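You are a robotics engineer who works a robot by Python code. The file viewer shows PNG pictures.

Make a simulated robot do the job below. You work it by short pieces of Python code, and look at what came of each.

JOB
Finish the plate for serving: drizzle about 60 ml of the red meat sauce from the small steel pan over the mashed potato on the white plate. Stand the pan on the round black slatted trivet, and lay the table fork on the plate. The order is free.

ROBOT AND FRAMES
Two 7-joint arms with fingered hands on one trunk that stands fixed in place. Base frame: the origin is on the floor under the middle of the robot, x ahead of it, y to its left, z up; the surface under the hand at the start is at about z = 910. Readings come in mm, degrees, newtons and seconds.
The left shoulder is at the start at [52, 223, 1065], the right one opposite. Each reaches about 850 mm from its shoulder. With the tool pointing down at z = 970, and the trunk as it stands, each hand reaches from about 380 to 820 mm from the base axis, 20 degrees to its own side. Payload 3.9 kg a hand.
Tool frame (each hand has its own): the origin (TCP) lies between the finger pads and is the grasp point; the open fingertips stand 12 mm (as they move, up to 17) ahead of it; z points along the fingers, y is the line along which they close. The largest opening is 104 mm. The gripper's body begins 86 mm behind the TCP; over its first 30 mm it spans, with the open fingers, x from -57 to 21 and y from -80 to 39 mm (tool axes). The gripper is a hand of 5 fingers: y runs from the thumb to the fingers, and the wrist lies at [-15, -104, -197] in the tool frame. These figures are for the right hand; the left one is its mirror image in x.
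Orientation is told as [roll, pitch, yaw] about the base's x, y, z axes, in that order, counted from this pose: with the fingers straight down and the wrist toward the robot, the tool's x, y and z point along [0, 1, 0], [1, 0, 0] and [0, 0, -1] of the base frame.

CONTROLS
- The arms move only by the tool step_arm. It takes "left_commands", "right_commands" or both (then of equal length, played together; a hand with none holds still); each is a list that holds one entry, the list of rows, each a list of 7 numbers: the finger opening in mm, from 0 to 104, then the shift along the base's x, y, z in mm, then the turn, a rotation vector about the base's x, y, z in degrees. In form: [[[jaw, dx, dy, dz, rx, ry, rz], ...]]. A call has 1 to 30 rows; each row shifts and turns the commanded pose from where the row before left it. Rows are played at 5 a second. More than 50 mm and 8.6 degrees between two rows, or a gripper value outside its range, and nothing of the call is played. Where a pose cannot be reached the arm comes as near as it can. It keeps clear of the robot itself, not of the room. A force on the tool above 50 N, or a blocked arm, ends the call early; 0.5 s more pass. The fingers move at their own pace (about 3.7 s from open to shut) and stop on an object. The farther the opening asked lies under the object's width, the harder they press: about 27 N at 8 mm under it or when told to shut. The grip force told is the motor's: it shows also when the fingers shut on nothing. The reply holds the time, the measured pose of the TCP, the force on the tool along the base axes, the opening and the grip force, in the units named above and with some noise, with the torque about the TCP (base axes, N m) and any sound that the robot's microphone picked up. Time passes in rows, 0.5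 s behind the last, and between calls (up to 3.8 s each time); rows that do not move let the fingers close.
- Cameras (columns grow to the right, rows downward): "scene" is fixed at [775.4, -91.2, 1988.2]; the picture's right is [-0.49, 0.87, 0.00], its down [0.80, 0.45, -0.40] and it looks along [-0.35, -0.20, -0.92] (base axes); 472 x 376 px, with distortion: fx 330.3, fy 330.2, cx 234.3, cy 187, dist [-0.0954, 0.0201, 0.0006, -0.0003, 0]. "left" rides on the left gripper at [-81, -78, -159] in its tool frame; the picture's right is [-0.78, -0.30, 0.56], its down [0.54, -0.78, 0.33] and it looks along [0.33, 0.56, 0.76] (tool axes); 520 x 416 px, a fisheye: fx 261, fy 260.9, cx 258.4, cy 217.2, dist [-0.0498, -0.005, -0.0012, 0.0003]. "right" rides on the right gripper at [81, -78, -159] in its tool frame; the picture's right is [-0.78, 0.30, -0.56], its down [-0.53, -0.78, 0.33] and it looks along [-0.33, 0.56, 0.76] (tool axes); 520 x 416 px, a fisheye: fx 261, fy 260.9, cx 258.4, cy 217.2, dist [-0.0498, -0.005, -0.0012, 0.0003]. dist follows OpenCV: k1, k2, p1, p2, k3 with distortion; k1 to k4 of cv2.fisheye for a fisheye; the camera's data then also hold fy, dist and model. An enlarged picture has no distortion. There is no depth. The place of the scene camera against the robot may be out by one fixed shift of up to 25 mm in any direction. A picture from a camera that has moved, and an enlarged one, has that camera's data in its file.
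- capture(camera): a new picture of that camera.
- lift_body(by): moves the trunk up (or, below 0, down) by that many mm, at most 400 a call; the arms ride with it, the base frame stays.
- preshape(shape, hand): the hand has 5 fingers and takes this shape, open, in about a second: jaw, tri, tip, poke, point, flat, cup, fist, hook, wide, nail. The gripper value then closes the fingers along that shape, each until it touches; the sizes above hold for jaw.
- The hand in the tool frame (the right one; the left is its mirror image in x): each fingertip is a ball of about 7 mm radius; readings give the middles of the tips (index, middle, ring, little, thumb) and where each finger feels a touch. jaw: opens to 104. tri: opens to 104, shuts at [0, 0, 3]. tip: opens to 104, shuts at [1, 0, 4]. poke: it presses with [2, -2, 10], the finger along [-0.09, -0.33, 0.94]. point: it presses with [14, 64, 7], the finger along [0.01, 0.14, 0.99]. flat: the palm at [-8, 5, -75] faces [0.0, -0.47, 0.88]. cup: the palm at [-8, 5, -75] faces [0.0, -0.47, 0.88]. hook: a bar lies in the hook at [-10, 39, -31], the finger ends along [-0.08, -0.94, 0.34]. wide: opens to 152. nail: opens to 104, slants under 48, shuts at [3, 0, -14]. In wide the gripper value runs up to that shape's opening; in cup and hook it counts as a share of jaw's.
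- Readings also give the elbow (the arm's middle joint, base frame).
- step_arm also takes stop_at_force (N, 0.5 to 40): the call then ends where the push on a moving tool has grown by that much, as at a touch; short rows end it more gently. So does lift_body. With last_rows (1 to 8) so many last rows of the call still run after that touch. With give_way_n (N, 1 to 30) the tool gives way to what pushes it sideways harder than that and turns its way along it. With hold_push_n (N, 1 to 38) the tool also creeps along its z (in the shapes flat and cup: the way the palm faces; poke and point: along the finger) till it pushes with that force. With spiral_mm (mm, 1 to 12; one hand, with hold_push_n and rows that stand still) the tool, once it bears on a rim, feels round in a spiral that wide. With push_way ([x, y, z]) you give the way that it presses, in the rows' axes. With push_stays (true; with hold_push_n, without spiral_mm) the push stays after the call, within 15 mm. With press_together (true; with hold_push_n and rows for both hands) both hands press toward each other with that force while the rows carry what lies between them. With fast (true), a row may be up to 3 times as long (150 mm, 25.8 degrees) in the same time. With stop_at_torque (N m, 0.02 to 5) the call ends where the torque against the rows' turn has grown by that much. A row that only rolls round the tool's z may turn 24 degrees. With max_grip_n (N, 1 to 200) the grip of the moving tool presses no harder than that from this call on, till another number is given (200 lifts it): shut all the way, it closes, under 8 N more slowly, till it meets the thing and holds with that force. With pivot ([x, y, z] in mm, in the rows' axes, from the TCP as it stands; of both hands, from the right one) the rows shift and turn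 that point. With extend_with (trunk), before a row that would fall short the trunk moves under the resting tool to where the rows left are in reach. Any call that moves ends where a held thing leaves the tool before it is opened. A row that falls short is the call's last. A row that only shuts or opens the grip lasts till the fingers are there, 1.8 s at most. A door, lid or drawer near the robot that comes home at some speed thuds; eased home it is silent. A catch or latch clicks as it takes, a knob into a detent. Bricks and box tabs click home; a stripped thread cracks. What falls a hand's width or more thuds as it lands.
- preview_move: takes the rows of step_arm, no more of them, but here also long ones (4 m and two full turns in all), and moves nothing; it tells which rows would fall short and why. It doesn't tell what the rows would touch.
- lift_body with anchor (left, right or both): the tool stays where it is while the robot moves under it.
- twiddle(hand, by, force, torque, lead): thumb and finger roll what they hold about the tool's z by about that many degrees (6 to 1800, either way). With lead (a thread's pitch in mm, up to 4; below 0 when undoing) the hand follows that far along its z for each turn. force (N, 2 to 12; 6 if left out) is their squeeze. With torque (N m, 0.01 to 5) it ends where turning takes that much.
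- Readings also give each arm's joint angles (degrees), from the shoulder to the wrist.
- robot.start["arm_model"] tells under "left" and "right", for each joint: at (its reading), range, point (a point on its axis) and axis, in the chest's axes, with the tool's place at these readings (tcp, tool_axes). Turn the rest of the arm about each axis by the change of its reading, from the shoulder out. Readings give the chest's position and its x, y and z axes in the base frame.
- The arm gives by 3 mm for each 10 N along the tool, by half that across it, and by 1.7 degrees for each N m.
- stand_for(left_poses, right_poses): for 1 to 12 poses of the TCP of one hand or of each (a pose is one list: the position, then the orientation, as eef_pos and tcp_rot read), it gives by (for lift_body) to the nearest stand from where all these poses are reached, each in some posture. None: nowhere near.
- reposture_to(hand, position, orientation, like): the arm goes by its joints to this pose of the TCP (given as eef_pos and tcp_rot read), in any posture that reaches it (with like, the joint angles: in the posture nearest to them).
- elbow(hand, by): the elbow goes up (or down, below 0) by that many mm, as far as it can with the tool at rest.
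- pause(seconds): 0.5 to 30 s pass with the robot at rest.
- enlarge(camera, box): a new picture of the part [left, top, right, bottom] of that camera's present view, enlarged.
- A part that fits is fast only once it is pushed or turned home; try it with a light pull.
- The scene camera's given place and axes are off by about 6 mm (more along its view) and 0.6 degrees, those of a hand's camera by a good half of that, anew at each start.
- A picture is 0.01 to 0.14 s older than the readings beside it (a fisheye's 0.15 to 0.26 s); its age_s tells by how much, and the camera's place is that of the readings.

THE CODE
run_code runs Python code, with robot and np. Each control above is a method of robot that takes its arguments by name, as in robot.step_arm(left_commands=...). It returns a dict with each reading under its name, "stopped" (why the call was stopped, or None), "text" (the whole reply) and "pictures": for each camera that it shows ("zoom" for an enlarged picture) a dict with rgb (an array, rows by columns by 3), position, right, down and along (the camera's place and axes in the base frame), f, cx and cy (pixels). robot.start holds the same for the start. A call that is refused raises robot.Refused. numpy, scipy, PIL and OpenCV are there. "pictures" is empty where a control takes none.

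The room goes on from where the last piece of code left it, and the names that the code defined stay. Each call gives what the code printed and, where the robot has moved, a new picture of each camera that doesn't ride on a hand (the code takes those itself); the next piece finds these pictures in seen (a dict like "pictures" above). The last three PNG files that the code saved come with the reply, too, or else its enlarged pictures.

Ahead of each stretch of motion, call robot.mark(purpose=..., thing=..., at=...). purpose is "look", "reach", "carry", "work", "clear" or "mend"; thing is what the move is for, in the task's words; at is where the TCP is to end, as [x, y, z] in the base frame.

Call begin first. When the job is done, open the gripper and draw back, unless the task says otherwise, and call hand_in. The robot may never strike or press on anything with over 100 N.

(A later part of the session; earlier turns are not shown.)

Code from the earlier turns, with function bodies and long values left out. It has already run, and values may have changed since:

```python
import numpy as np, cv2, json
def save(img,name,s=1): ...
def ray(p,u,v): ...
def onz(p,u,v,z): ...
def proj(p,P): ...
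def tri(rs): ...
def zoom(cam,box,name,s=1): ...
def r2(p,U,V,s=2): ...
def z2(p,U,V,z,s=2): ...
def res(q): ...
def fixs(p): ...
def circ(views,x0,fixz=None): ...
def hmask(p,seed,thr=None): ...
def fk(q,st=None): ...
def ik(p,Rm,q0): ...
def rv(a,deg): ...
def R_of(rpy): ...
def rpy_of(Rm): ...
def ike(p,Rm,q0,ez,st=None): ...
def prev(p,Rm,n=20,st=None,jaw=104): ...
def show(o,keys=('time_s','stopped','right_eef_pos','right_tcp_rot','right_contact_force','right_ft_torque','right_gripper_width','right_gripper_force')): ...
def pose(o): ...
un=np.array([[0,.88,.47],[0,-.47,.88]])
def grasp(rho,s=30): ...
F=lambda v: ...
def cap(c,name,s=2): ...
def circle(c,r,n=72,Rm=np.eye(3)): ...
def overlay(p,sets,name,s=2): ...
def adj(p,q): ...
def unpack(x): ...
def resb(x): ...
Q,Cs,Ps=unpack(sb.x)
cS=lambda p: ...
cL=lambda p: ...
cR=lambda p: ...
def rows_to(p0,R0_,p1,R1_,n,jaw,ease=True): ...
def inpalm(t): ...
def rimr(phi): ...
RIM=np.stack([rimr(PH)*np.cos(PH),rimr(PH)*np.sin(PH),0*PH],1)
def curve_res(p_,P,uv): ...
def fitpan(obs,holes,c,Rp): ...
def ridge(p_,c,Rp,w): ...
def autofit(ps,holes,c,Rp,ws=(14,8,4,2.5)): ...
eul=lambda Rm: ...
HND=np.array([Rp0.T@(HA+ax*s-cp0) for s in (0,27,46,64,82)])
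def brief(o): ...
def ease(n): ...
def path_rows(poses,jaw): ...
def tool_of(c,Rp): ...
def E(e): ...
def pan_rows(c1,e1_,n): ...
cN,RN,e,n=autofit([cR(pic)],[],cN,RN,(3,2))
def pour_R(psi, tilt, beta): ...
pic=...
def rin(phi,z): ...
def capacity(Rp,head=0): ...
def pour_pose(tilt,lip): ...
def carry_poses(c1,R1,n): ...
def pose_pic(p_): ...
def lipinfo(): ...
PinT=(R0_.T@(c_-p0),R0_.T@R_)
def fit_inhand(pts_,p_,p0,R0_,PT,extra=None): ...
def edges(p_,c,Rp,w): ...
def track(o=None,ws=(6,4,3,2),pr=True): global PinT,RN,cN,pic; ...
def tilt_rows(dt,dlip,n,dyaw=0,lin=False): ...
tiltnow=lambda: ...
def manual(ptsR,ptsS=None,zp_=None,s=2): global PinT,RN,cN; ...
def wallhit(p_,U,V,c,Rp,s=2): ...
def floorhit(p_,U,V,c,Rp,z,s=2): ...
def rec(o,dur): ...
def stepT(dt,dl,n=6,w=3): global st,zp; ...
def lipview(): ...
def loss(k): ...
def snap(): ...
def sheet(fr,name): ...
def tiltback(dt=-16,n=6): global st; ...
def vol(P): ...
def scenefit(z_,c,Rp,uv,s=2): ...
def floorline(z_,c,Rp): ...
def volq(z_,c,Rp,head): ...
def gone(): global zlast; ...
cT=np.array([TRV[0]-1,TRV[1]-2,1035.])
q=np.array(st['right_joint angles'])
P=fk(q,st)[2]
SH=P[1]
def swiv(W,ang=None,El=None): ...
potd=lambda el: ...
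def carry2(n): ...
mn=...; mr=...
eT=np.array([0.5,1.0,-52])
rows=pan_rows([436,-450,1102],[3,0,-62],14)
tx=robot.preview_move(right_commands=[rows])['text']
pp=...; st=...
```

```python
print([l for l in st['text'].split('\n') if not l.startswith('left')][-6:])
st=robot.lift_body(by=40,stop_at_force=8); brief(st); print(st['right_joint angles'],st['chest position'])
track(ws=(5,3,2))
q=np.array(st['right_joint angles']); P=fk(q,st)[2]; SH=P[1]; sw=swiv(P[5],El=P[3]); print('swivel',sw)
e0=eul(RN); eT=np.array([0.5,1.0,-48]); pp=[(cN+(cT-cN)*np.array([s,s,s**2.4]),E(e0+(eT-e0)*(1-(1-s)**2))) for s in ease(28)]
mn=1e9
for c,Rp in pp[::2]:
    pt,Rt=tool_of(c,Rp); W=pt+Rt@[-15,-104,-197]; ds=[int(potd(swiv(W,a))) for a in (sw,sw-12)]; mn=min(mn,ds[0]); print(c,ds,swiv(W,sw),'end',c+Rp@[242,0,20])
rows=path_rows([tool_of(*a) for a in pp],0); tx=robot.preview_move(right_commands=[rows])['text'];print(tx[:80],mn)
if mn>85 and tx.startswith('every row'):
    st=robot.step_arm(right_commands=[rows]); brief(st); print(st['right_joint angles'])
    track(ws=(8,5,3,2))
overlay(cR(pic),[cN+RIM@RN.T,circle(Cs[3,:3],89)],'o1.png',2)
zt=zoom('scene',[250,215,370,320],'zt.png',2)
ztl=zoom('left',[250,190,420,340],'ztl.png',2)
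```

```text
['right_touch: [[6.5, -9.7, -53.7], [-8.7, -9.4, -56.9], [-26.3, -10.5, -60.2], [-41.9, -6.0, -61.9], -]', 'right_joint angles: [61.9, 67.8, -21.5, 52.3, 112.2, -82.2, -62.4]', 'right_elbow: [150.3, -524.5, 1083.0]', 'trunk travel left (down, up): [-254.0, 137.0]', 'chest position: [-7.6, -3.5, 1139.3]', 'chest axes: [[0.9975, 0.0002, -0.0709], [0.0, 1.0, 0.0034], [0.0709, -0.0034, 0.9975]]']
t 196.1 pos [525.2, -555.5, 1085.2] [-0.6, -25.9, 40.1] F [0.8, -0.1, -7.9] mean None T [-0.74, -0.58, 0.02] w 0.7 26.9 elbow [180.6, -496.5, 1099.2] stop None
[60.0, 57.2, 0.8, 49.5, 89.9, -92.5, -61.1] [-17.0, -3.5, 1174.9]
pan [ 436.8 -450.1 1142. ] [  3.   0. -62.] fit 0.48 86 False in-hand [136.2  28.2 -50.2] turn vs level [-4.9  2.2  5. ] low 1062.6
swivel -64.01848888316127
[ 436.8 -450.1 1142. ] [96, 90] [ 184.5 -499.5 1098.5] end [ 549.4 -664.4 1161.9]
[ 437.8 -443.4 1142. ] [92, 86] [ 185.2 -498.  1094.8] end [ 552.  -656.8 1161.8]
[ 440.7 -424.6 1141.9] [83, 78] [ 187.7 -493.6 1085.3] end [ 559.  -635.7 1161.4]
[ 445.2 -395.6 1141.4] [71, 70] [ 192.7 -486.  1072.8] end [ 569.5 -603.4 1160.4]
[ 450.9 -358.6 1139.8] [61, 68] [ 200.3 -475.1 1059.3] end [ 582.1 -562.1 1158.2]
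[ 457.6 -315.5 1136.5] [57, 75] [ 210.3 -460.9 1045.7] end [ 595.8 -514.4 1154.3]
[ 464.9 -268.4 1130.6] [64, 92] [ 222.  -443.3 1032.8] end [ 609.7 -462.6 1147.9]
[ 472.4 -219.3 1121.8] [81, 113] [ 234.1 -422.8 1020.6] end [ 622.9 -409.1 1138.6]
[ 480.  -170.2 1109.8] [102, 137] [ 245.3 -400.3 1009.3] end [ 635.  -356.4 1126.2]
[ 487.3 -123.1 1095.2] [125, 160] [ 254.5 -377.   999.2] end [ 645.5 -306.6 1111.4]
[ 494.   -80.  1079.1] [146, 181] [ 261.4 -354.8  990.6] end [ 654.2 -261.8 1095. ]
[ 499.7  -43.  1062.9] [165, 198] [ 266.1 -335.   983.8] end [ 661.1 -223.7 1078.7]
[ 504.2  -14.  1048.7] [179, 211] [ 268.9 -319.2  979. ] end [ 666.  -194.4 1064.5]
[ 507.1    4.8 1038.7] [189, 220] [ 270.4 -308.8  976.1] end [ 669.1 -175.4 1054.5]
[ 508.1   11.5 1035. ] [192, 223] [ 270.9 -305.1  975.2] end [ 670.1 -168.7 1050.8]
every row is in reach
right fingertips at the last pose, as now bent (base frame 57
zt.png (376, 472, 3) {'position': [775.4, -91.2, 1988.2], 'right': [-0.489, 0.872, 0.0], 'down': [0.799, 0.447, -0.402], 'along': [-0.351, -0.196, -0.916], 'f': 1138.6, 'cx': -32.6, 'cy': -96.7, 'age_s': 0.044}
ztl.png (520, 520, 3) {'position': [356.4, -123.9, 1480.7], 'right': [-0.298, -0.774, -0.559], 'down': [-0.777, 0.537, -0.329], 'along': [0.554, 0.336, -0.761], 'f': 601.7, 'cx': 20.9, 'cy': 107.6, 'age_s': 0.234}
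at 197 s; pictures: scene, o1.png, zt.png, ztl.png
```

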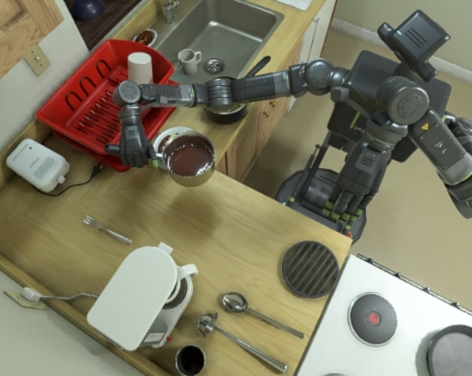

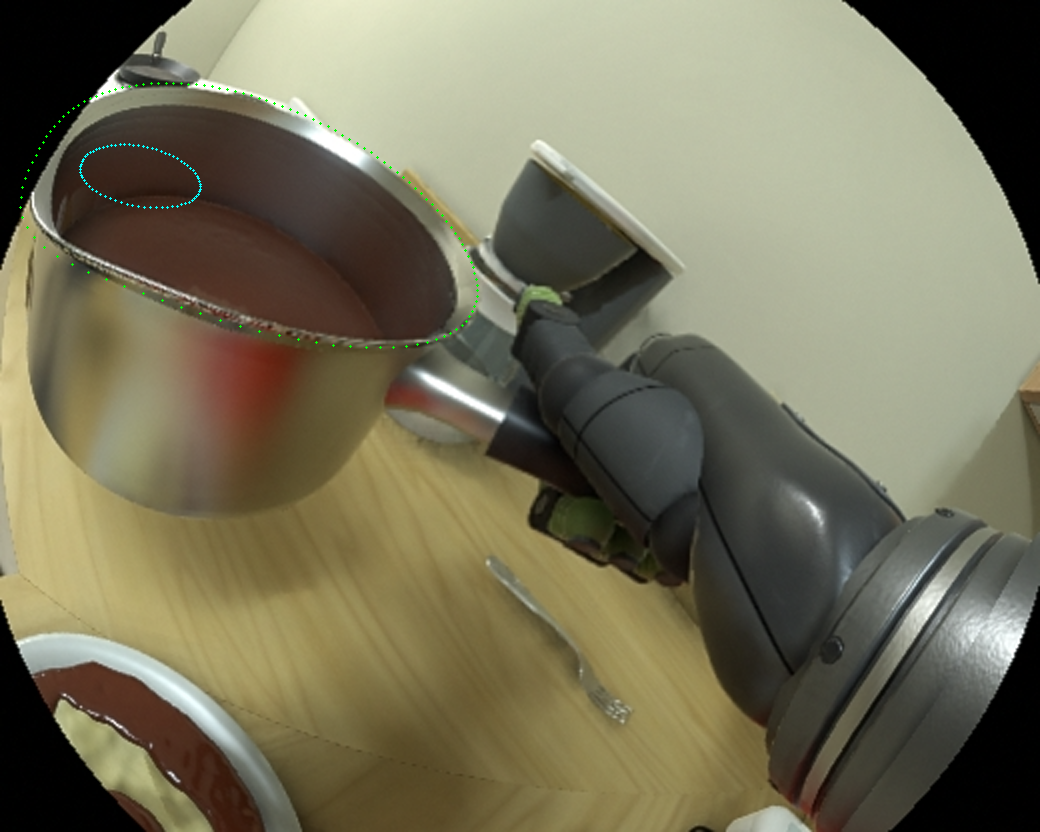

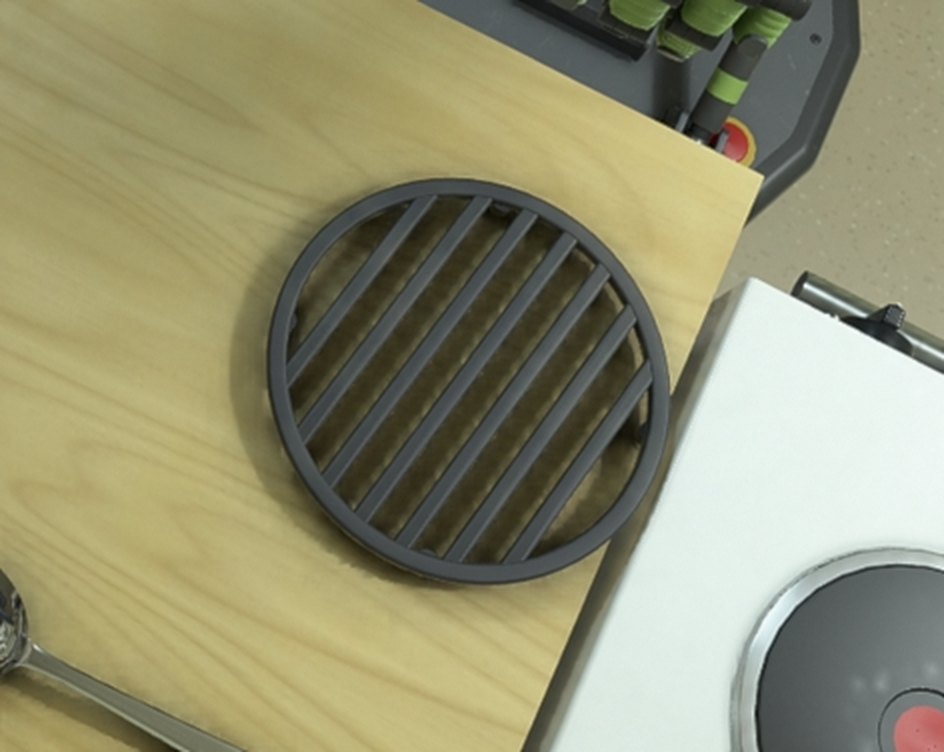

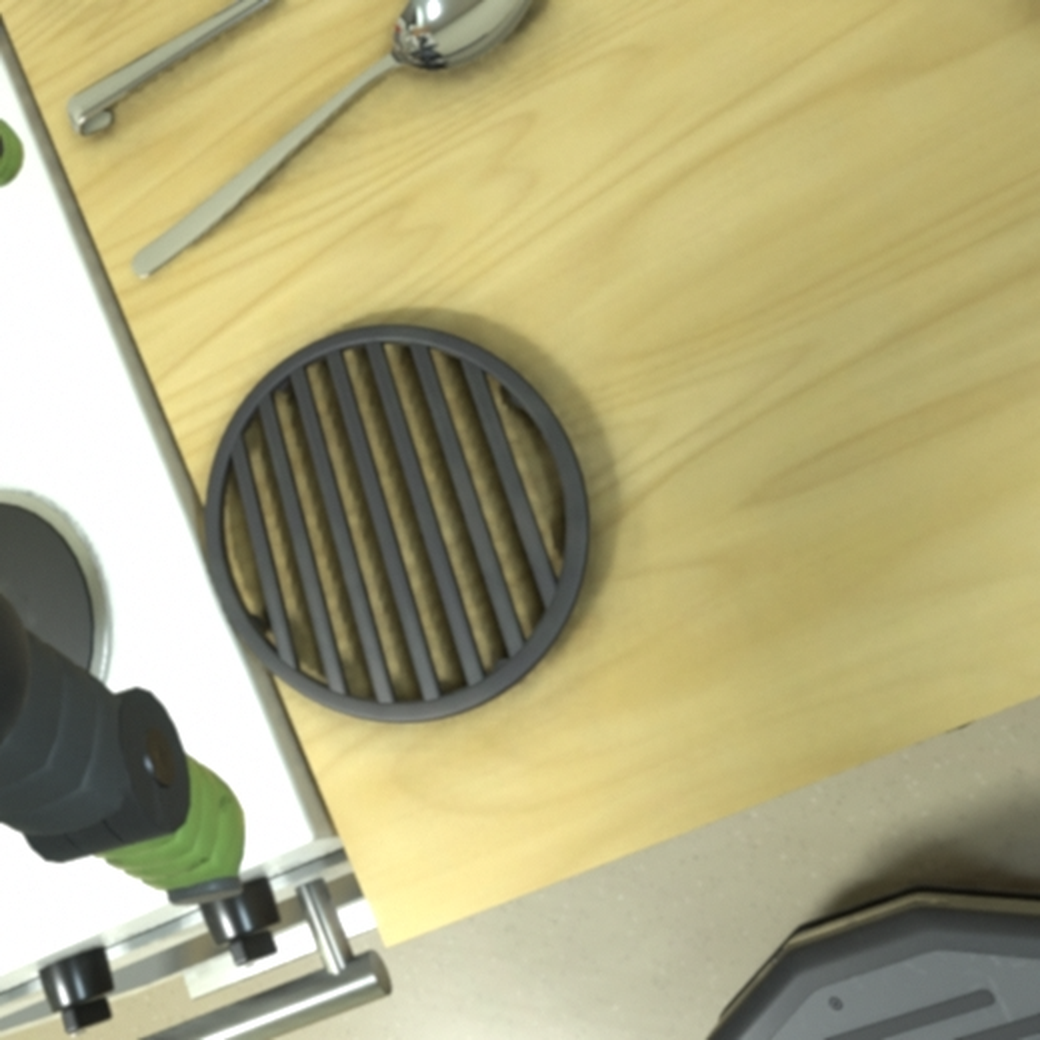

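```python
manual([(30,205),(95,112),(170,88),(260,96),(340,128),(410,180),(460,240),(479,290),(465,323),(425,342),(350,345),(270,332),(180,305),(100,273),(55,245)])
from scipy.interpolate import CubicSpline
WT=np.array([-15,-104,-197.]); p0,R0_=tool_of(cN,RN); W0_=p0+R0_@WT
eT=np.array([0.5,1.0,-44]); pt,Rt=tool_of(cT,E(eT)); W1=pt+Rt@WT; print(W0_,W1)
wp=np.array([W0_,[452,-606,1224],[514,-505,1215],[533,-380,1180],W1]); dl=np.r_[0,np.cumsum(np.linalg.norm(np.diff(wp,axis=0),axis=1))]; cs=CubicSpline(dl/dl[-1],wp,bc_type='natural')
e0=eul(RN); poses=[];mn=1e9;mr=0
for i,s in enumerate(ease(30)):
    Rp=E(e0+(eT-e0)*(1-(1-s)**3)); Rt=Rp@PinT[1].T; W=cs(s); pt=W-Rt@WT; poses.append((pt,Rt)); c=pt+Rt@PinT[0]
    ds=[int(potd(swiv(W,a))) for a in (sw+15,sw,sw-12)]; mn=min(mn,*ds); mr=max(mr,np.linalg.norm(W-SH))
    if i%2==0: print(c,int(np.linalg.norm(W-SH)),ds,swiv(W,sw),'end',c+Rp@[242,0,20])
rows=path_rows(poses,0); tx=robot.preview_move(right_commands=[rows])['text'];print(tx[:80],mn,mr)
if mn>85 and mr<615 and tx.startswith('every row'):
    st=robot.step_arm(right_commands=[rows]); brief(st); print(st['right_joint angles'])
    track(ws=(6,4,3,2))
overlay(cR(pic),[cN+RIM@RN.T,circle(Cs[3,:3],89)],'o1.png',2)
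zt=zoom('scene',[250,215,370,320],'zt.png',2)
ztl=zoom('left',[250,190,420,340],'ztl.png',2)
```

```text
manual [ 441.7 -447.3 1140.3] [  4.2  -0.  -63.8] 0.29 [136.   30.3 -47.4] [-2.4  1.8  3.7]
tilt 4.17 beta 0.5 lip [ 367.5 -483.9 1134.3] phi -90 cap 1029
[ 394.9 -681.7 1218.2] [ 548.2 -222.1 1118.6]
[ 441.7 -447.3 1140.3] 591 [115, 96, 90] [ 184.5 -499.5 1098.5] end [ 547.2 -665.1 1160.4]
[ 442.3 -441.6 1140.6] 590 [113, 95, 89] [ 186.5 -497.9 1097. ] end [ 550.8 -657.9 1160.5]
[ 444.7 -425.7 1141.5] 586 [109, 91, 87] [ 192.4 -493.2 1093.5] end [ 560.7 -638.1 1161. ]
[ 449.4 -401.9 1142.7] 581 [105, 89, 89] [ 202.2 -485.5 1089.4] end [ 576.  -608.3 1161.6]
[ 457.8 -371.8 1143.4] 577 [102, 91, 95] [ 215.9 -474.3 1085.9] end [ 595.6 -570.9 1161.6]
[ 470.3 -336.7 1142.2] 574 [104, 99, 108] [ 232.7 -459.2 1082.9] end [ 618.7 -528.1 1159.7]
[ 484.1 -296.9 1137.7] 571 [109, 111, 124] [ 249.5 -441.  1078.1] end [ 641.4 -481.1 1154.6]
[ 493.6 -252.5 1128.9] 564 [113, 120, 138] [ 261.8 -421.6 1066.8] end [ 657.7 -430.8 1145.4]
[ 496.2 -204.6 1115.9] 550 [112, 127, 150] [ 268.1 -402.2 1048.6] end [ 664.9 -378.5 1132. ]
[ 496.  -156.5 1100.3] 536 [115, 136, 163] [ 271.5 -382.1 1029.7] end [ 667.6 -327.6 1116.3]
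[ 497.  -111.4 1084.1] 527 [125, 150, 179] [ 274.5 -361.7 1014.8] end [ 670.1 -280.9 1099.9]
[ 499.6  -71.3 1068.6] 523 [138, 166, 195] [ 277.5 -342.2 1004.2] end [ 673.5 -240.1 1084.4]
[ 502.8  -37.5 1055.1] 523 [153, 181, 210] [ 280.2 -324.9  997.3] end [ 676.9 -206.  1070.9]
[ 505.6  -11.3 1044.4] 525 [165, 193, 221] [ 282.4 -311.1  993.3] end [ 679.7 -179.8 1060.2]
[ 507.4    5.5 1037.5] 527 [174, 201, 228] [ 283.9 -301.9  991.2] end [ 681.6 -162.9 1053.2]
[ 508.1   11.5 1035. ] 528 [177, 204, 231] [ 284.4 -298.6  990.6] end [ 682.3 -156.9 1050.8]
every row is in reach
right fingertips at the last pose, as now bent (base frame 87 591.4827050862527
t 204.0 pos [620.8, -64.8, 975.4] [1.5, -22.8, 59.0] F [0.5, 0.0, -7.1] mean None T [-0.48, -0.82, -0.01] w 0.7 27.1 elbow [284.3, -304.9, 992.6] stop None
[54.3, 16.1, -24.0, 73.9, 69.5, -69.5, -36.7]
pan [ 509.     8.5 1035.3] [ -1.4   1.  -43.5] fit 0.31 56 True in-hand [135.6  29.7 -48.7] turn vs level [-4.9  1.5  4.1] low 957.3
zt.png (376, 472, 3) {'position': [775.4, -91.2, 1988.2], 'right': [-0.489, 0.872, 0.0], 'down': [0.799, 0.447, -0.402], 'along': [-0.351, -0.196, -0.916], 'f': 1138.6, 'cx': -32.6, 'cy': -96.7, 'age_s': 0.049}
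ztl.png (520, 520, 3) {'position': [356.9, -122.9, 1481.4], 'right': [-0.298, -0.774, -0.558], 'down': [-0.778, 0.536, -0.329], 'along': [0.554, 0.336, -0.762], 'f': 601.7, 'cx': 20.9, 'cy': 107.6, 'age_s': 0.238}
at 204 s; pictures: scene, o1.png, zt.png, ztl.png
```

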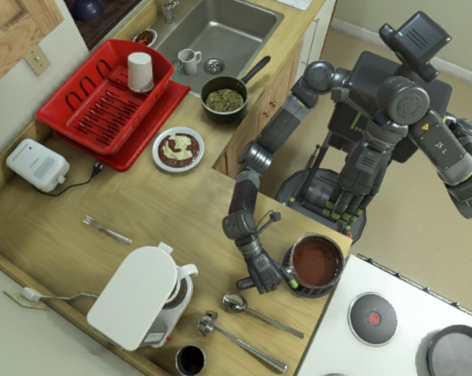

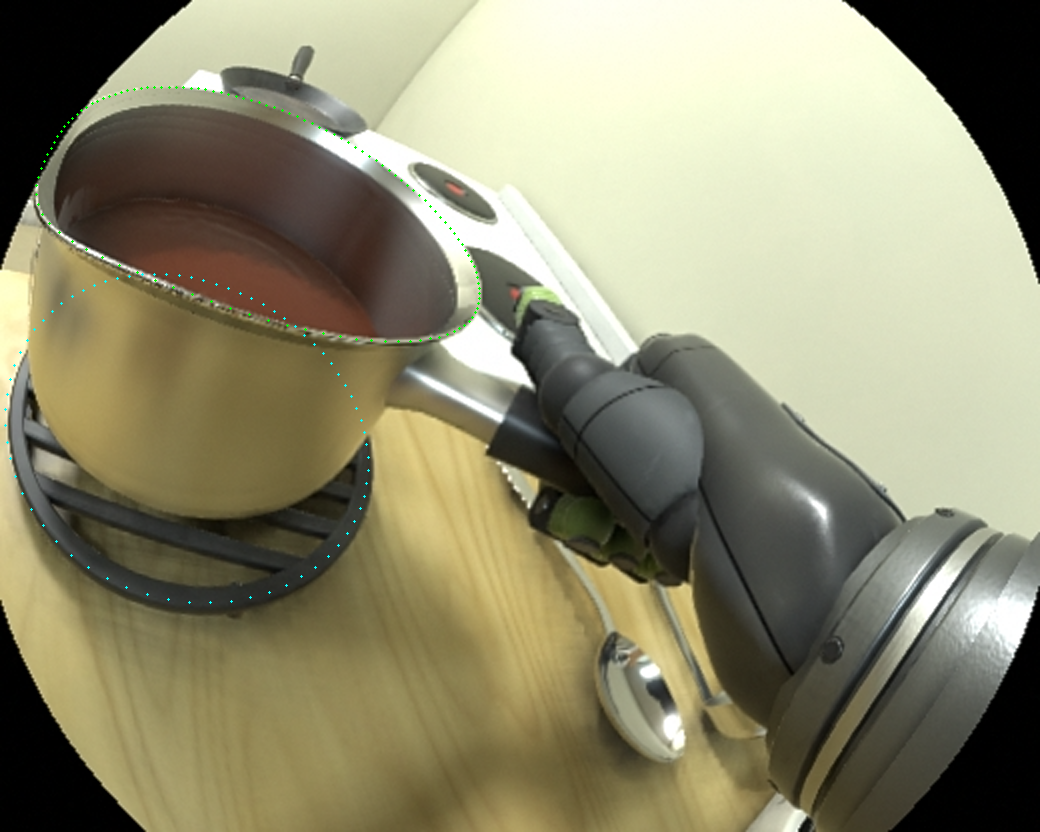

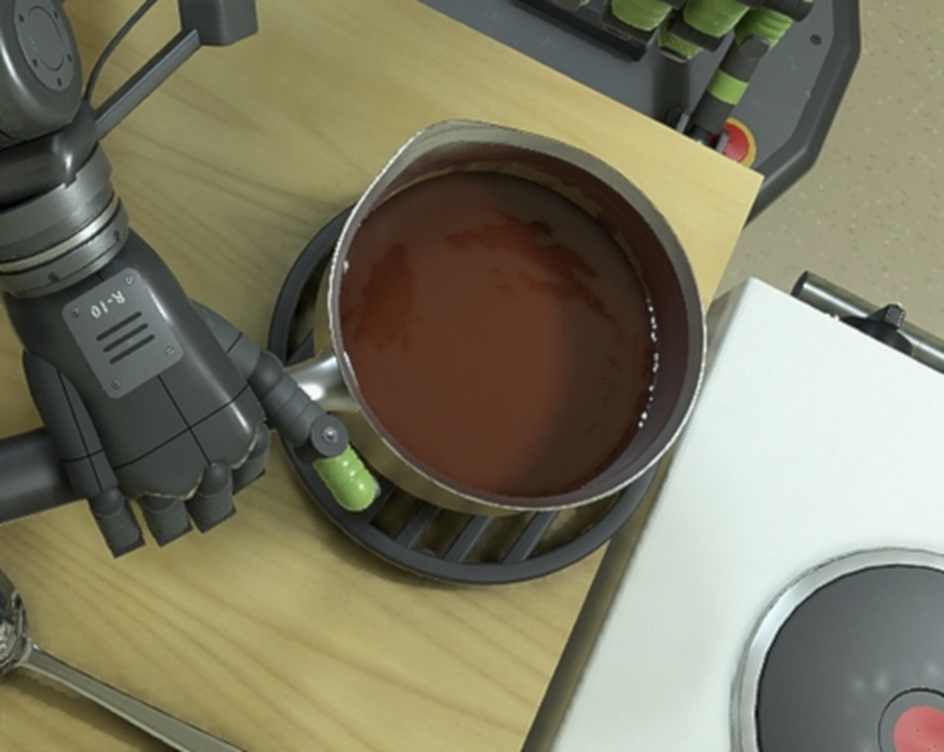

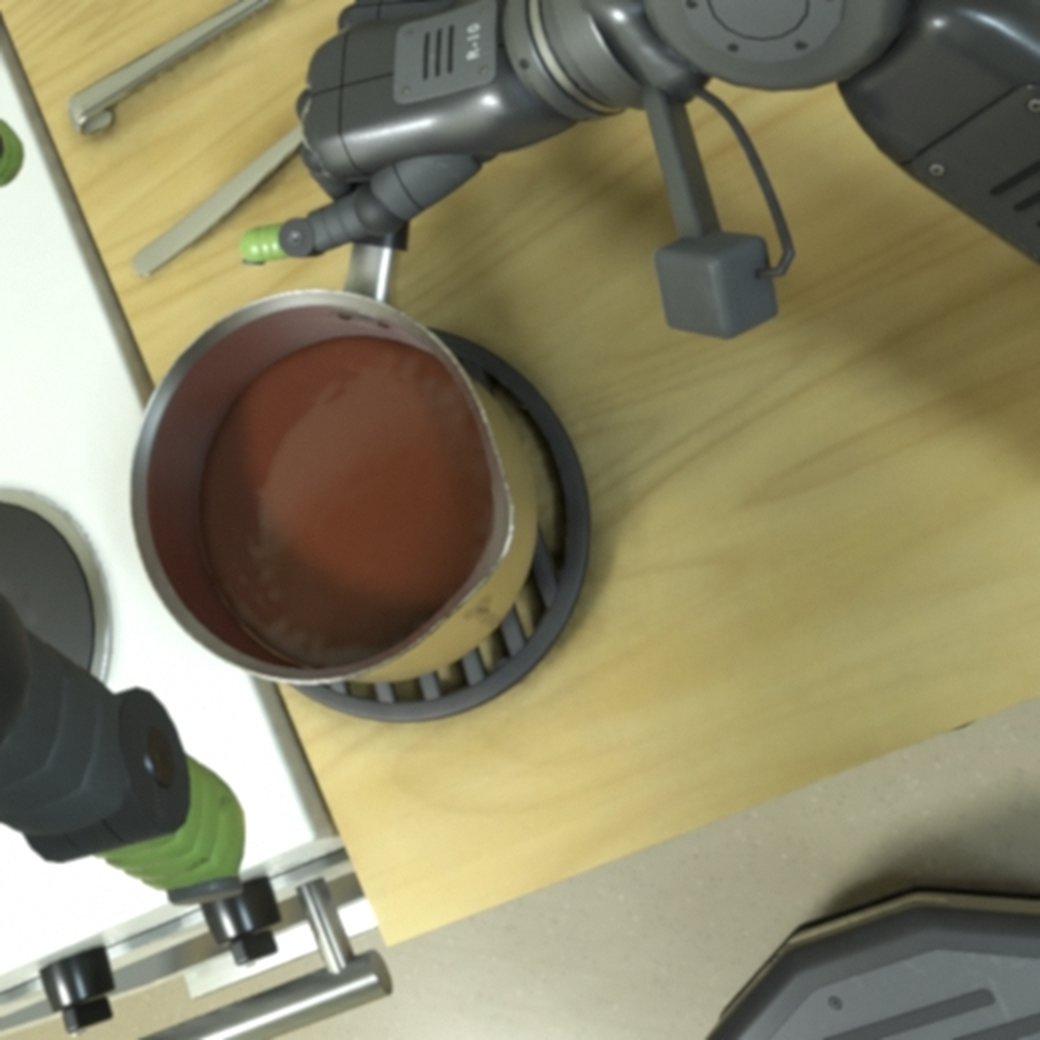

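```python
robot.mark(purpose='carry',thing='small steel pan on the round black slatted trivet',at=F(tool_of([508.5,12,1003],E([0,0,-43.5]))[0]))
rows=pan_rows([508.5,11.5,1012],[0.3,0.3,-43.5],6)+[[0.,0,0,-1.2,0,0,0]]*14
st=robot.step_arm(right_commands=[rows],stop_at_force=6); brief(st); track(ws=(6,4,3,2))
st=robot.pause(seconds=0.6); brief(st)
p0,R0_=pose(st);print([inpalm(R0_.T@(cN+RN@h-p0)) for h in HND])
overlay(cR(pic),[cN+RIM@RN.T,circle(Cs[3,:3],89)],'o1.png',2)
```

```text
t 208.4 pos [620.9, -62.4, 944.0] [0.7, -24.3, 59.4] F [0.2, 0.2, -6.0] mean None T [-0.41, -0.66, 0.02] w 0.7 27.0 elbow [273.0, -304.1, 978.4] stop stopped in row 19 (right hand): the force on the tool changed by as much as was asked; the commanded pose now lies on the row's line, as far along as the tool got
   >> stopped in row 19 (right hand): the force on the tool changed by as much as was asked; the commanded pose now lies on the row's line, as far along as the tool got
pan [ 510.1   14.7 1003. ] [  0.9   0.8 -45.1] fit 0.36 69 True in-hand [135.4  33.6 -46.3] turn vs level [-3.9  1.6  2.5] low 925.5
t 209.0 pos [621.0, -62.4, 944.1] [0.7, -24.2, 59.5] F [-1.3, 0.6, -6.2] mean [-0.36, 0.08, -5.38] T [-0.38, -0.68, -0.01] w 0.7 27.0 elbow [270.7, -303.2, 979.0] stop None
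[array([34.6, 12.2, 27.1]), array([ 9.3,  4.9, 21. ]), array([-8.5, -0.3, 16.7]), array([-25.3,  -5.1,  12.6]), array([-42.2, -10. ,   8.5])]
at 209 s; pictures: scene, o1.png
```

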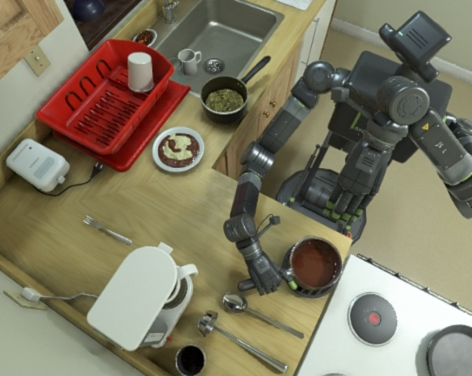

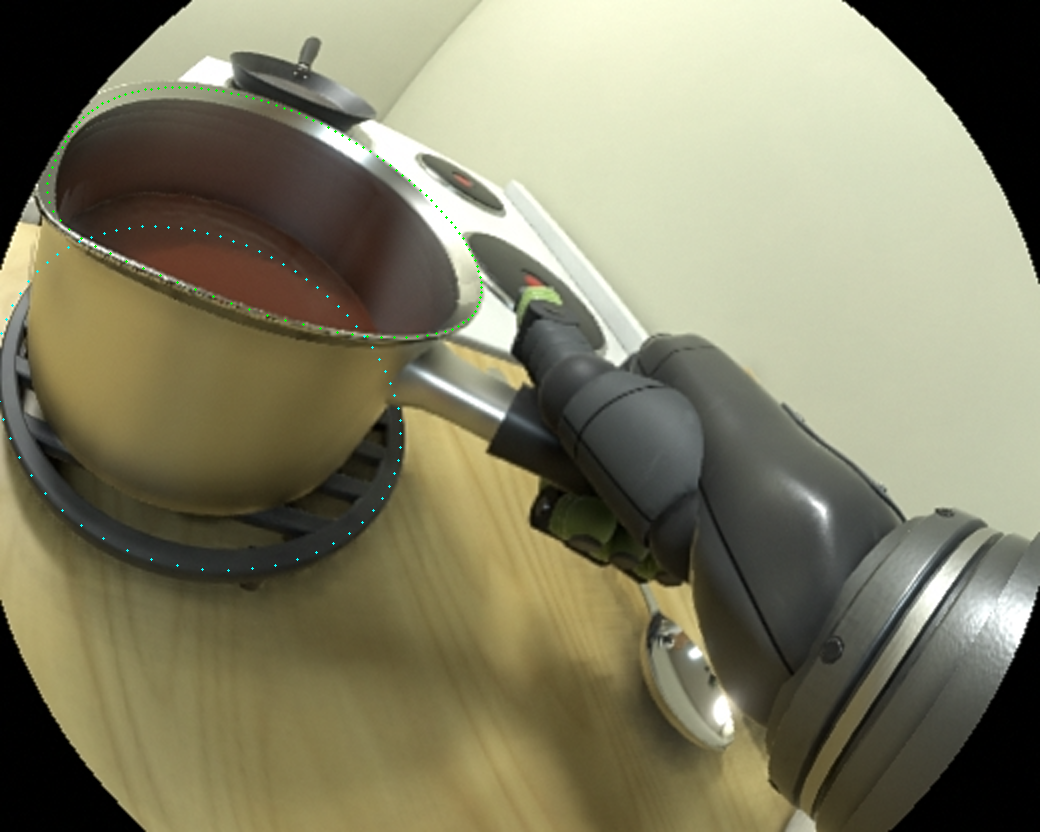

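```python
p0,R0_=pose(st)
robot.mark(purpose='clear',thing='small steel pan',at=F(p0+[0,0,95]))
rows=[[0.,0,0,-0.8,0,0,0],[0.,0,0,-0.8,0,0,0]]+[[float(j),0,0,0,0,0,0] for j in (8,14,20,28,38,50,62,76,90,104,104)]
st=robot.step_arm(right_commands=[rows]); brief(st); print([inpalm(t) for t in st['right_fingertips']],st.get('right_touch'))
pic=cap('right','r.png')
zt=zoom('scene',[230,215,360,320],'zt.png',2)
ztl=zoom('left',[260,150,420,340],'ztl.png',2)
cP,RP,e,n=autofit([cS(zt),cL(ztl),cR(pic)],[],cN,RN,(6,4,3,2)); print(cP,eul(RP),e,n)
```

```text
t 213.1 pos [620.6, -62.5, 943.1] [0.1, -23.8, 59.5] F [2.8, -1.4, 1.9] mean [1.56, -0.27, 2.23] T [-0.32, 0.01, 0.0] w 39.9 0.1 elbow [270.7, -303.2, 979.0] stop None
[array([ 7.9, 51.8, 37.8]), array([-9.8, 58.5, 41.3]), array([-27.7,  51.5,  39.1]), array([-46.4,  35.3,  32. ]), array([50.3, 53.3,  8.7])] [None, None, None, None, [57.9, 49.7, -44.1]]
zt.png (376, 472, 3) {'position': [775.4, -91.2, 1988.2], 'right': [-0.489, 0.872, 0.0], 'down': [0.799, 0.447, -0.402], 'along': [-0.351, -0.196, -0.916], 'f': 1141.3, 'cx': 19.8, 'cy': -97.0, 'age_s': 0.048}
ztl.png (520, 520, 3) {'position': [356.5, -123.0, 1481.5], 'right': [-0.298, -0.774, -0.558], 'down': [-0.778, 0.536, -0.329], 'along': [0.554, 0.336, -0.762], 'f': 550.1, 'cx': 30.1, 'cy': 173.3, 'age_s': 0.236}
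[ 514.3   23.2 1005.5] [  2.3   2.4 -40.4] 1.157487404927818 [61, 41, 42]
at 213 s; pictures: scene, r.png, zt.png, ztl.png
```

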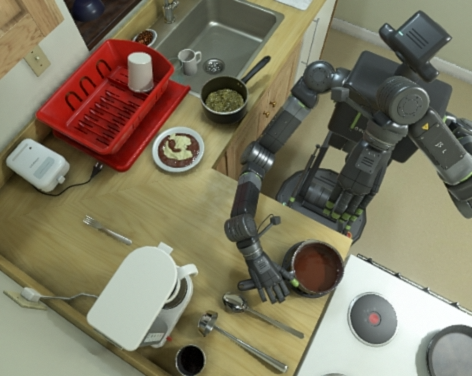

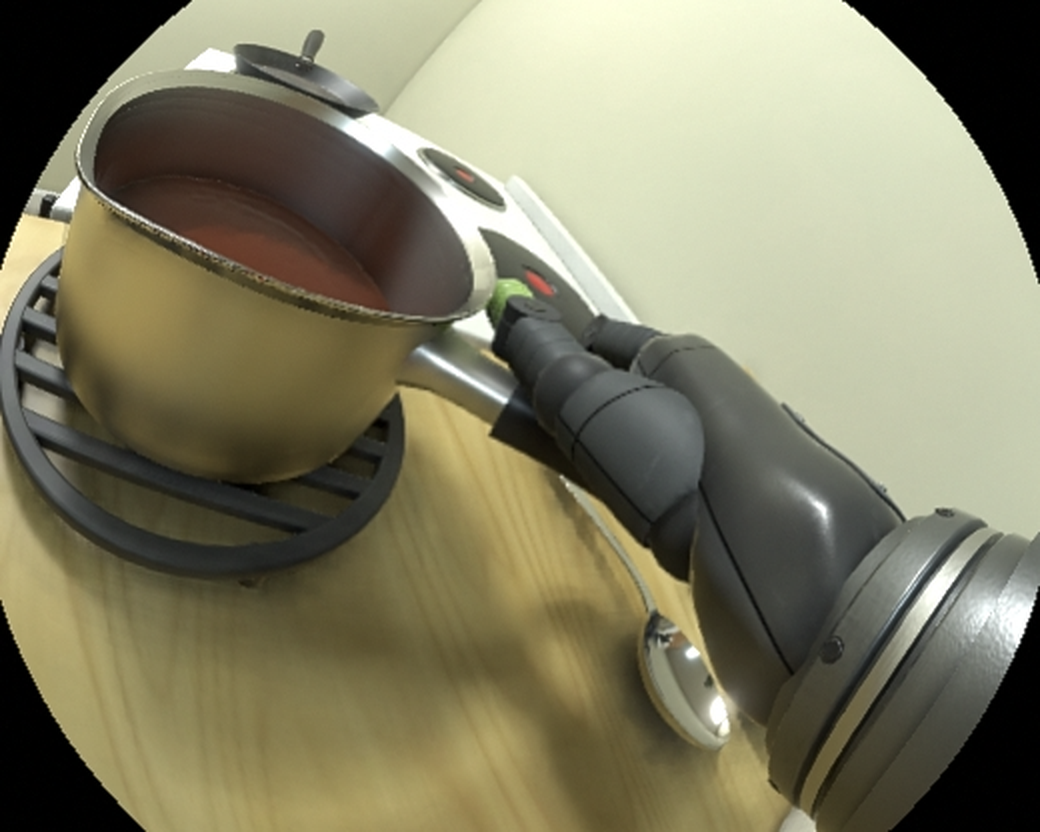

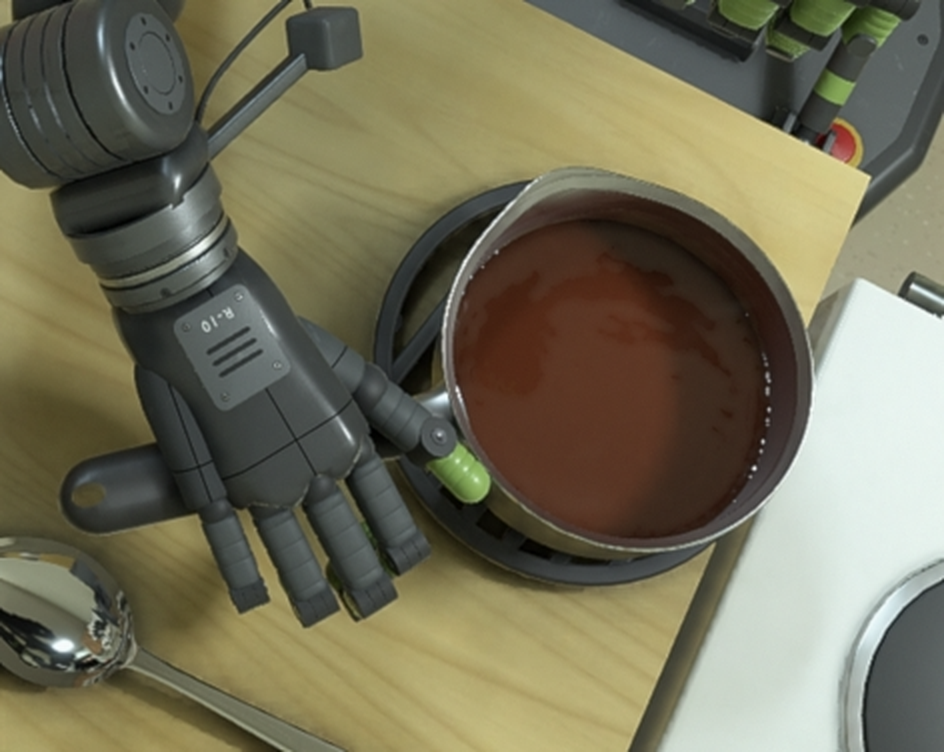

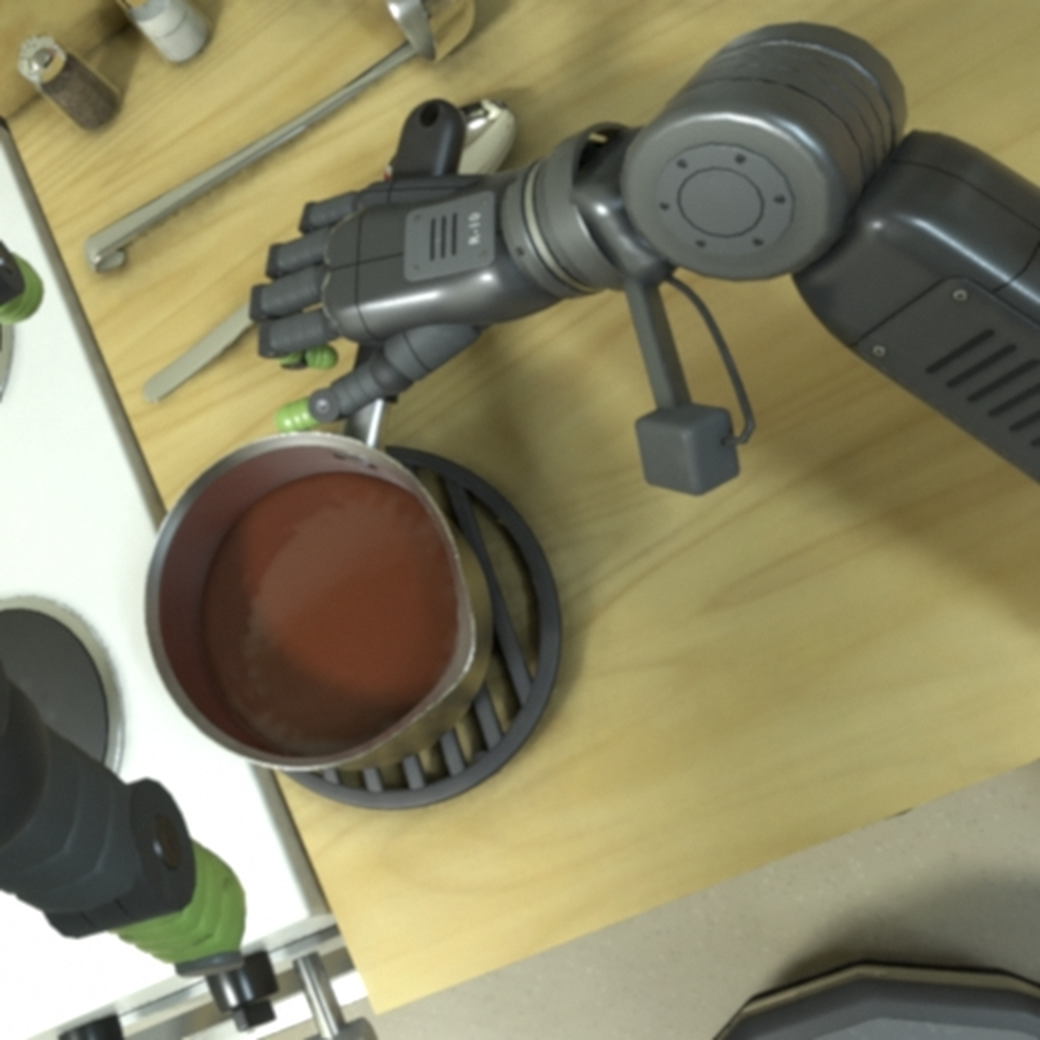

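```python
cP,RP,e=fitpan([(cR(pic),2,[(76,160),(100,100),(160,72),(240,76),(330,110),(410,160),(470,220),(496,270),(475,312),(420,322),(340,311),(250,275),(160,232),(95,195)]),
(cL(ztl),2,[(146,600),(175,505),(240,450),(315,434),(380,450),(430,500),(460,570),(476,640),(440,705),(370,755),(300,769),(220,745),(165,680)])],[(cS(zt),2,(88,493)),(cL(ztl),2,(430,115))],cN,RN); print(cP,eul(RP),e)
p0,R0_=pose(st);hp=[inpalm(R0_.T@(cP+RP@h-p0)) for h in HND];print(hp)
ub=R0_@un[0];nb=R0_@un[1];xb=R0_[:,0];print(ub,nb,xb)
pts_=[p0+(-xb*9*min(1,s*7))+ub*10*min(1,s*4)+np.array([0,0,85])*s for s in ease(12)]
rows=[[104.,*F(b-a),0,0,0] for a,b in zip(pts_[:-1],pts_[1:])]
st=robot.step_arm(right_commands=[rows]); brief(st); print(st.get('right_touch'))
zt=zoom('scene',[230,215,360,320],'zt.png',2)
zpl=zoom('scene',[140,115,220,185],'zpl.png',2)
pic=cap('right','r.png')
```

```text
[ 514.9   23.3 1004. ] [  0.9   1.9 -46.8] 1.9429883395462837
[array([35.2, 18.9, 26.3]), array([ 9.9, 10.9, 21.1]), array([-7.9,  5.3, 17.4]), array([-24.7,   0. ,  13.9]), array([-41.5,  -5.3,  10.4])]
[ 0.5  0.9 -0.1] [-0.  -0.1 -1. ] [-0.9  0.5  0. ]
t 215.8 pos [633.6, -57.7, 1025.4] [0.3, -24.3, 59.5] F [-0.2, 0.1, -0.2] mean None T [0.02, 0.0, -0.02] w 39.9 0.0 elbow [301.4, -298.4, 1022.7] stop None
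None
zt.png (376, 472, 3) {'position': [775.4, -91.2, 1988.2], 'right': [-0.489, 0.872, 0.0], 'down': [0.799, 0.447, -0.402], 'along': [-0.351, -0.196, -0.916], 'f': 1141.3, 'cx': 19.8, 'cy': -97.0, 'age_s': 0.09}
zpl.png (376, 472, 3) {'position': [775.4, -91.2, 1988.2], 'right': [-0.489, 0.872, 0.0], 'down': [0.799, 0.447, -0.402], 'along': [-0.351, -0.196, -0.916], 'f': 1752.8, 'cx': 527.2, 'cy': 386.9, 'age_s': 0.09}
at 216 s; pictures: scene, zt.png, zpl.png, r.png
```

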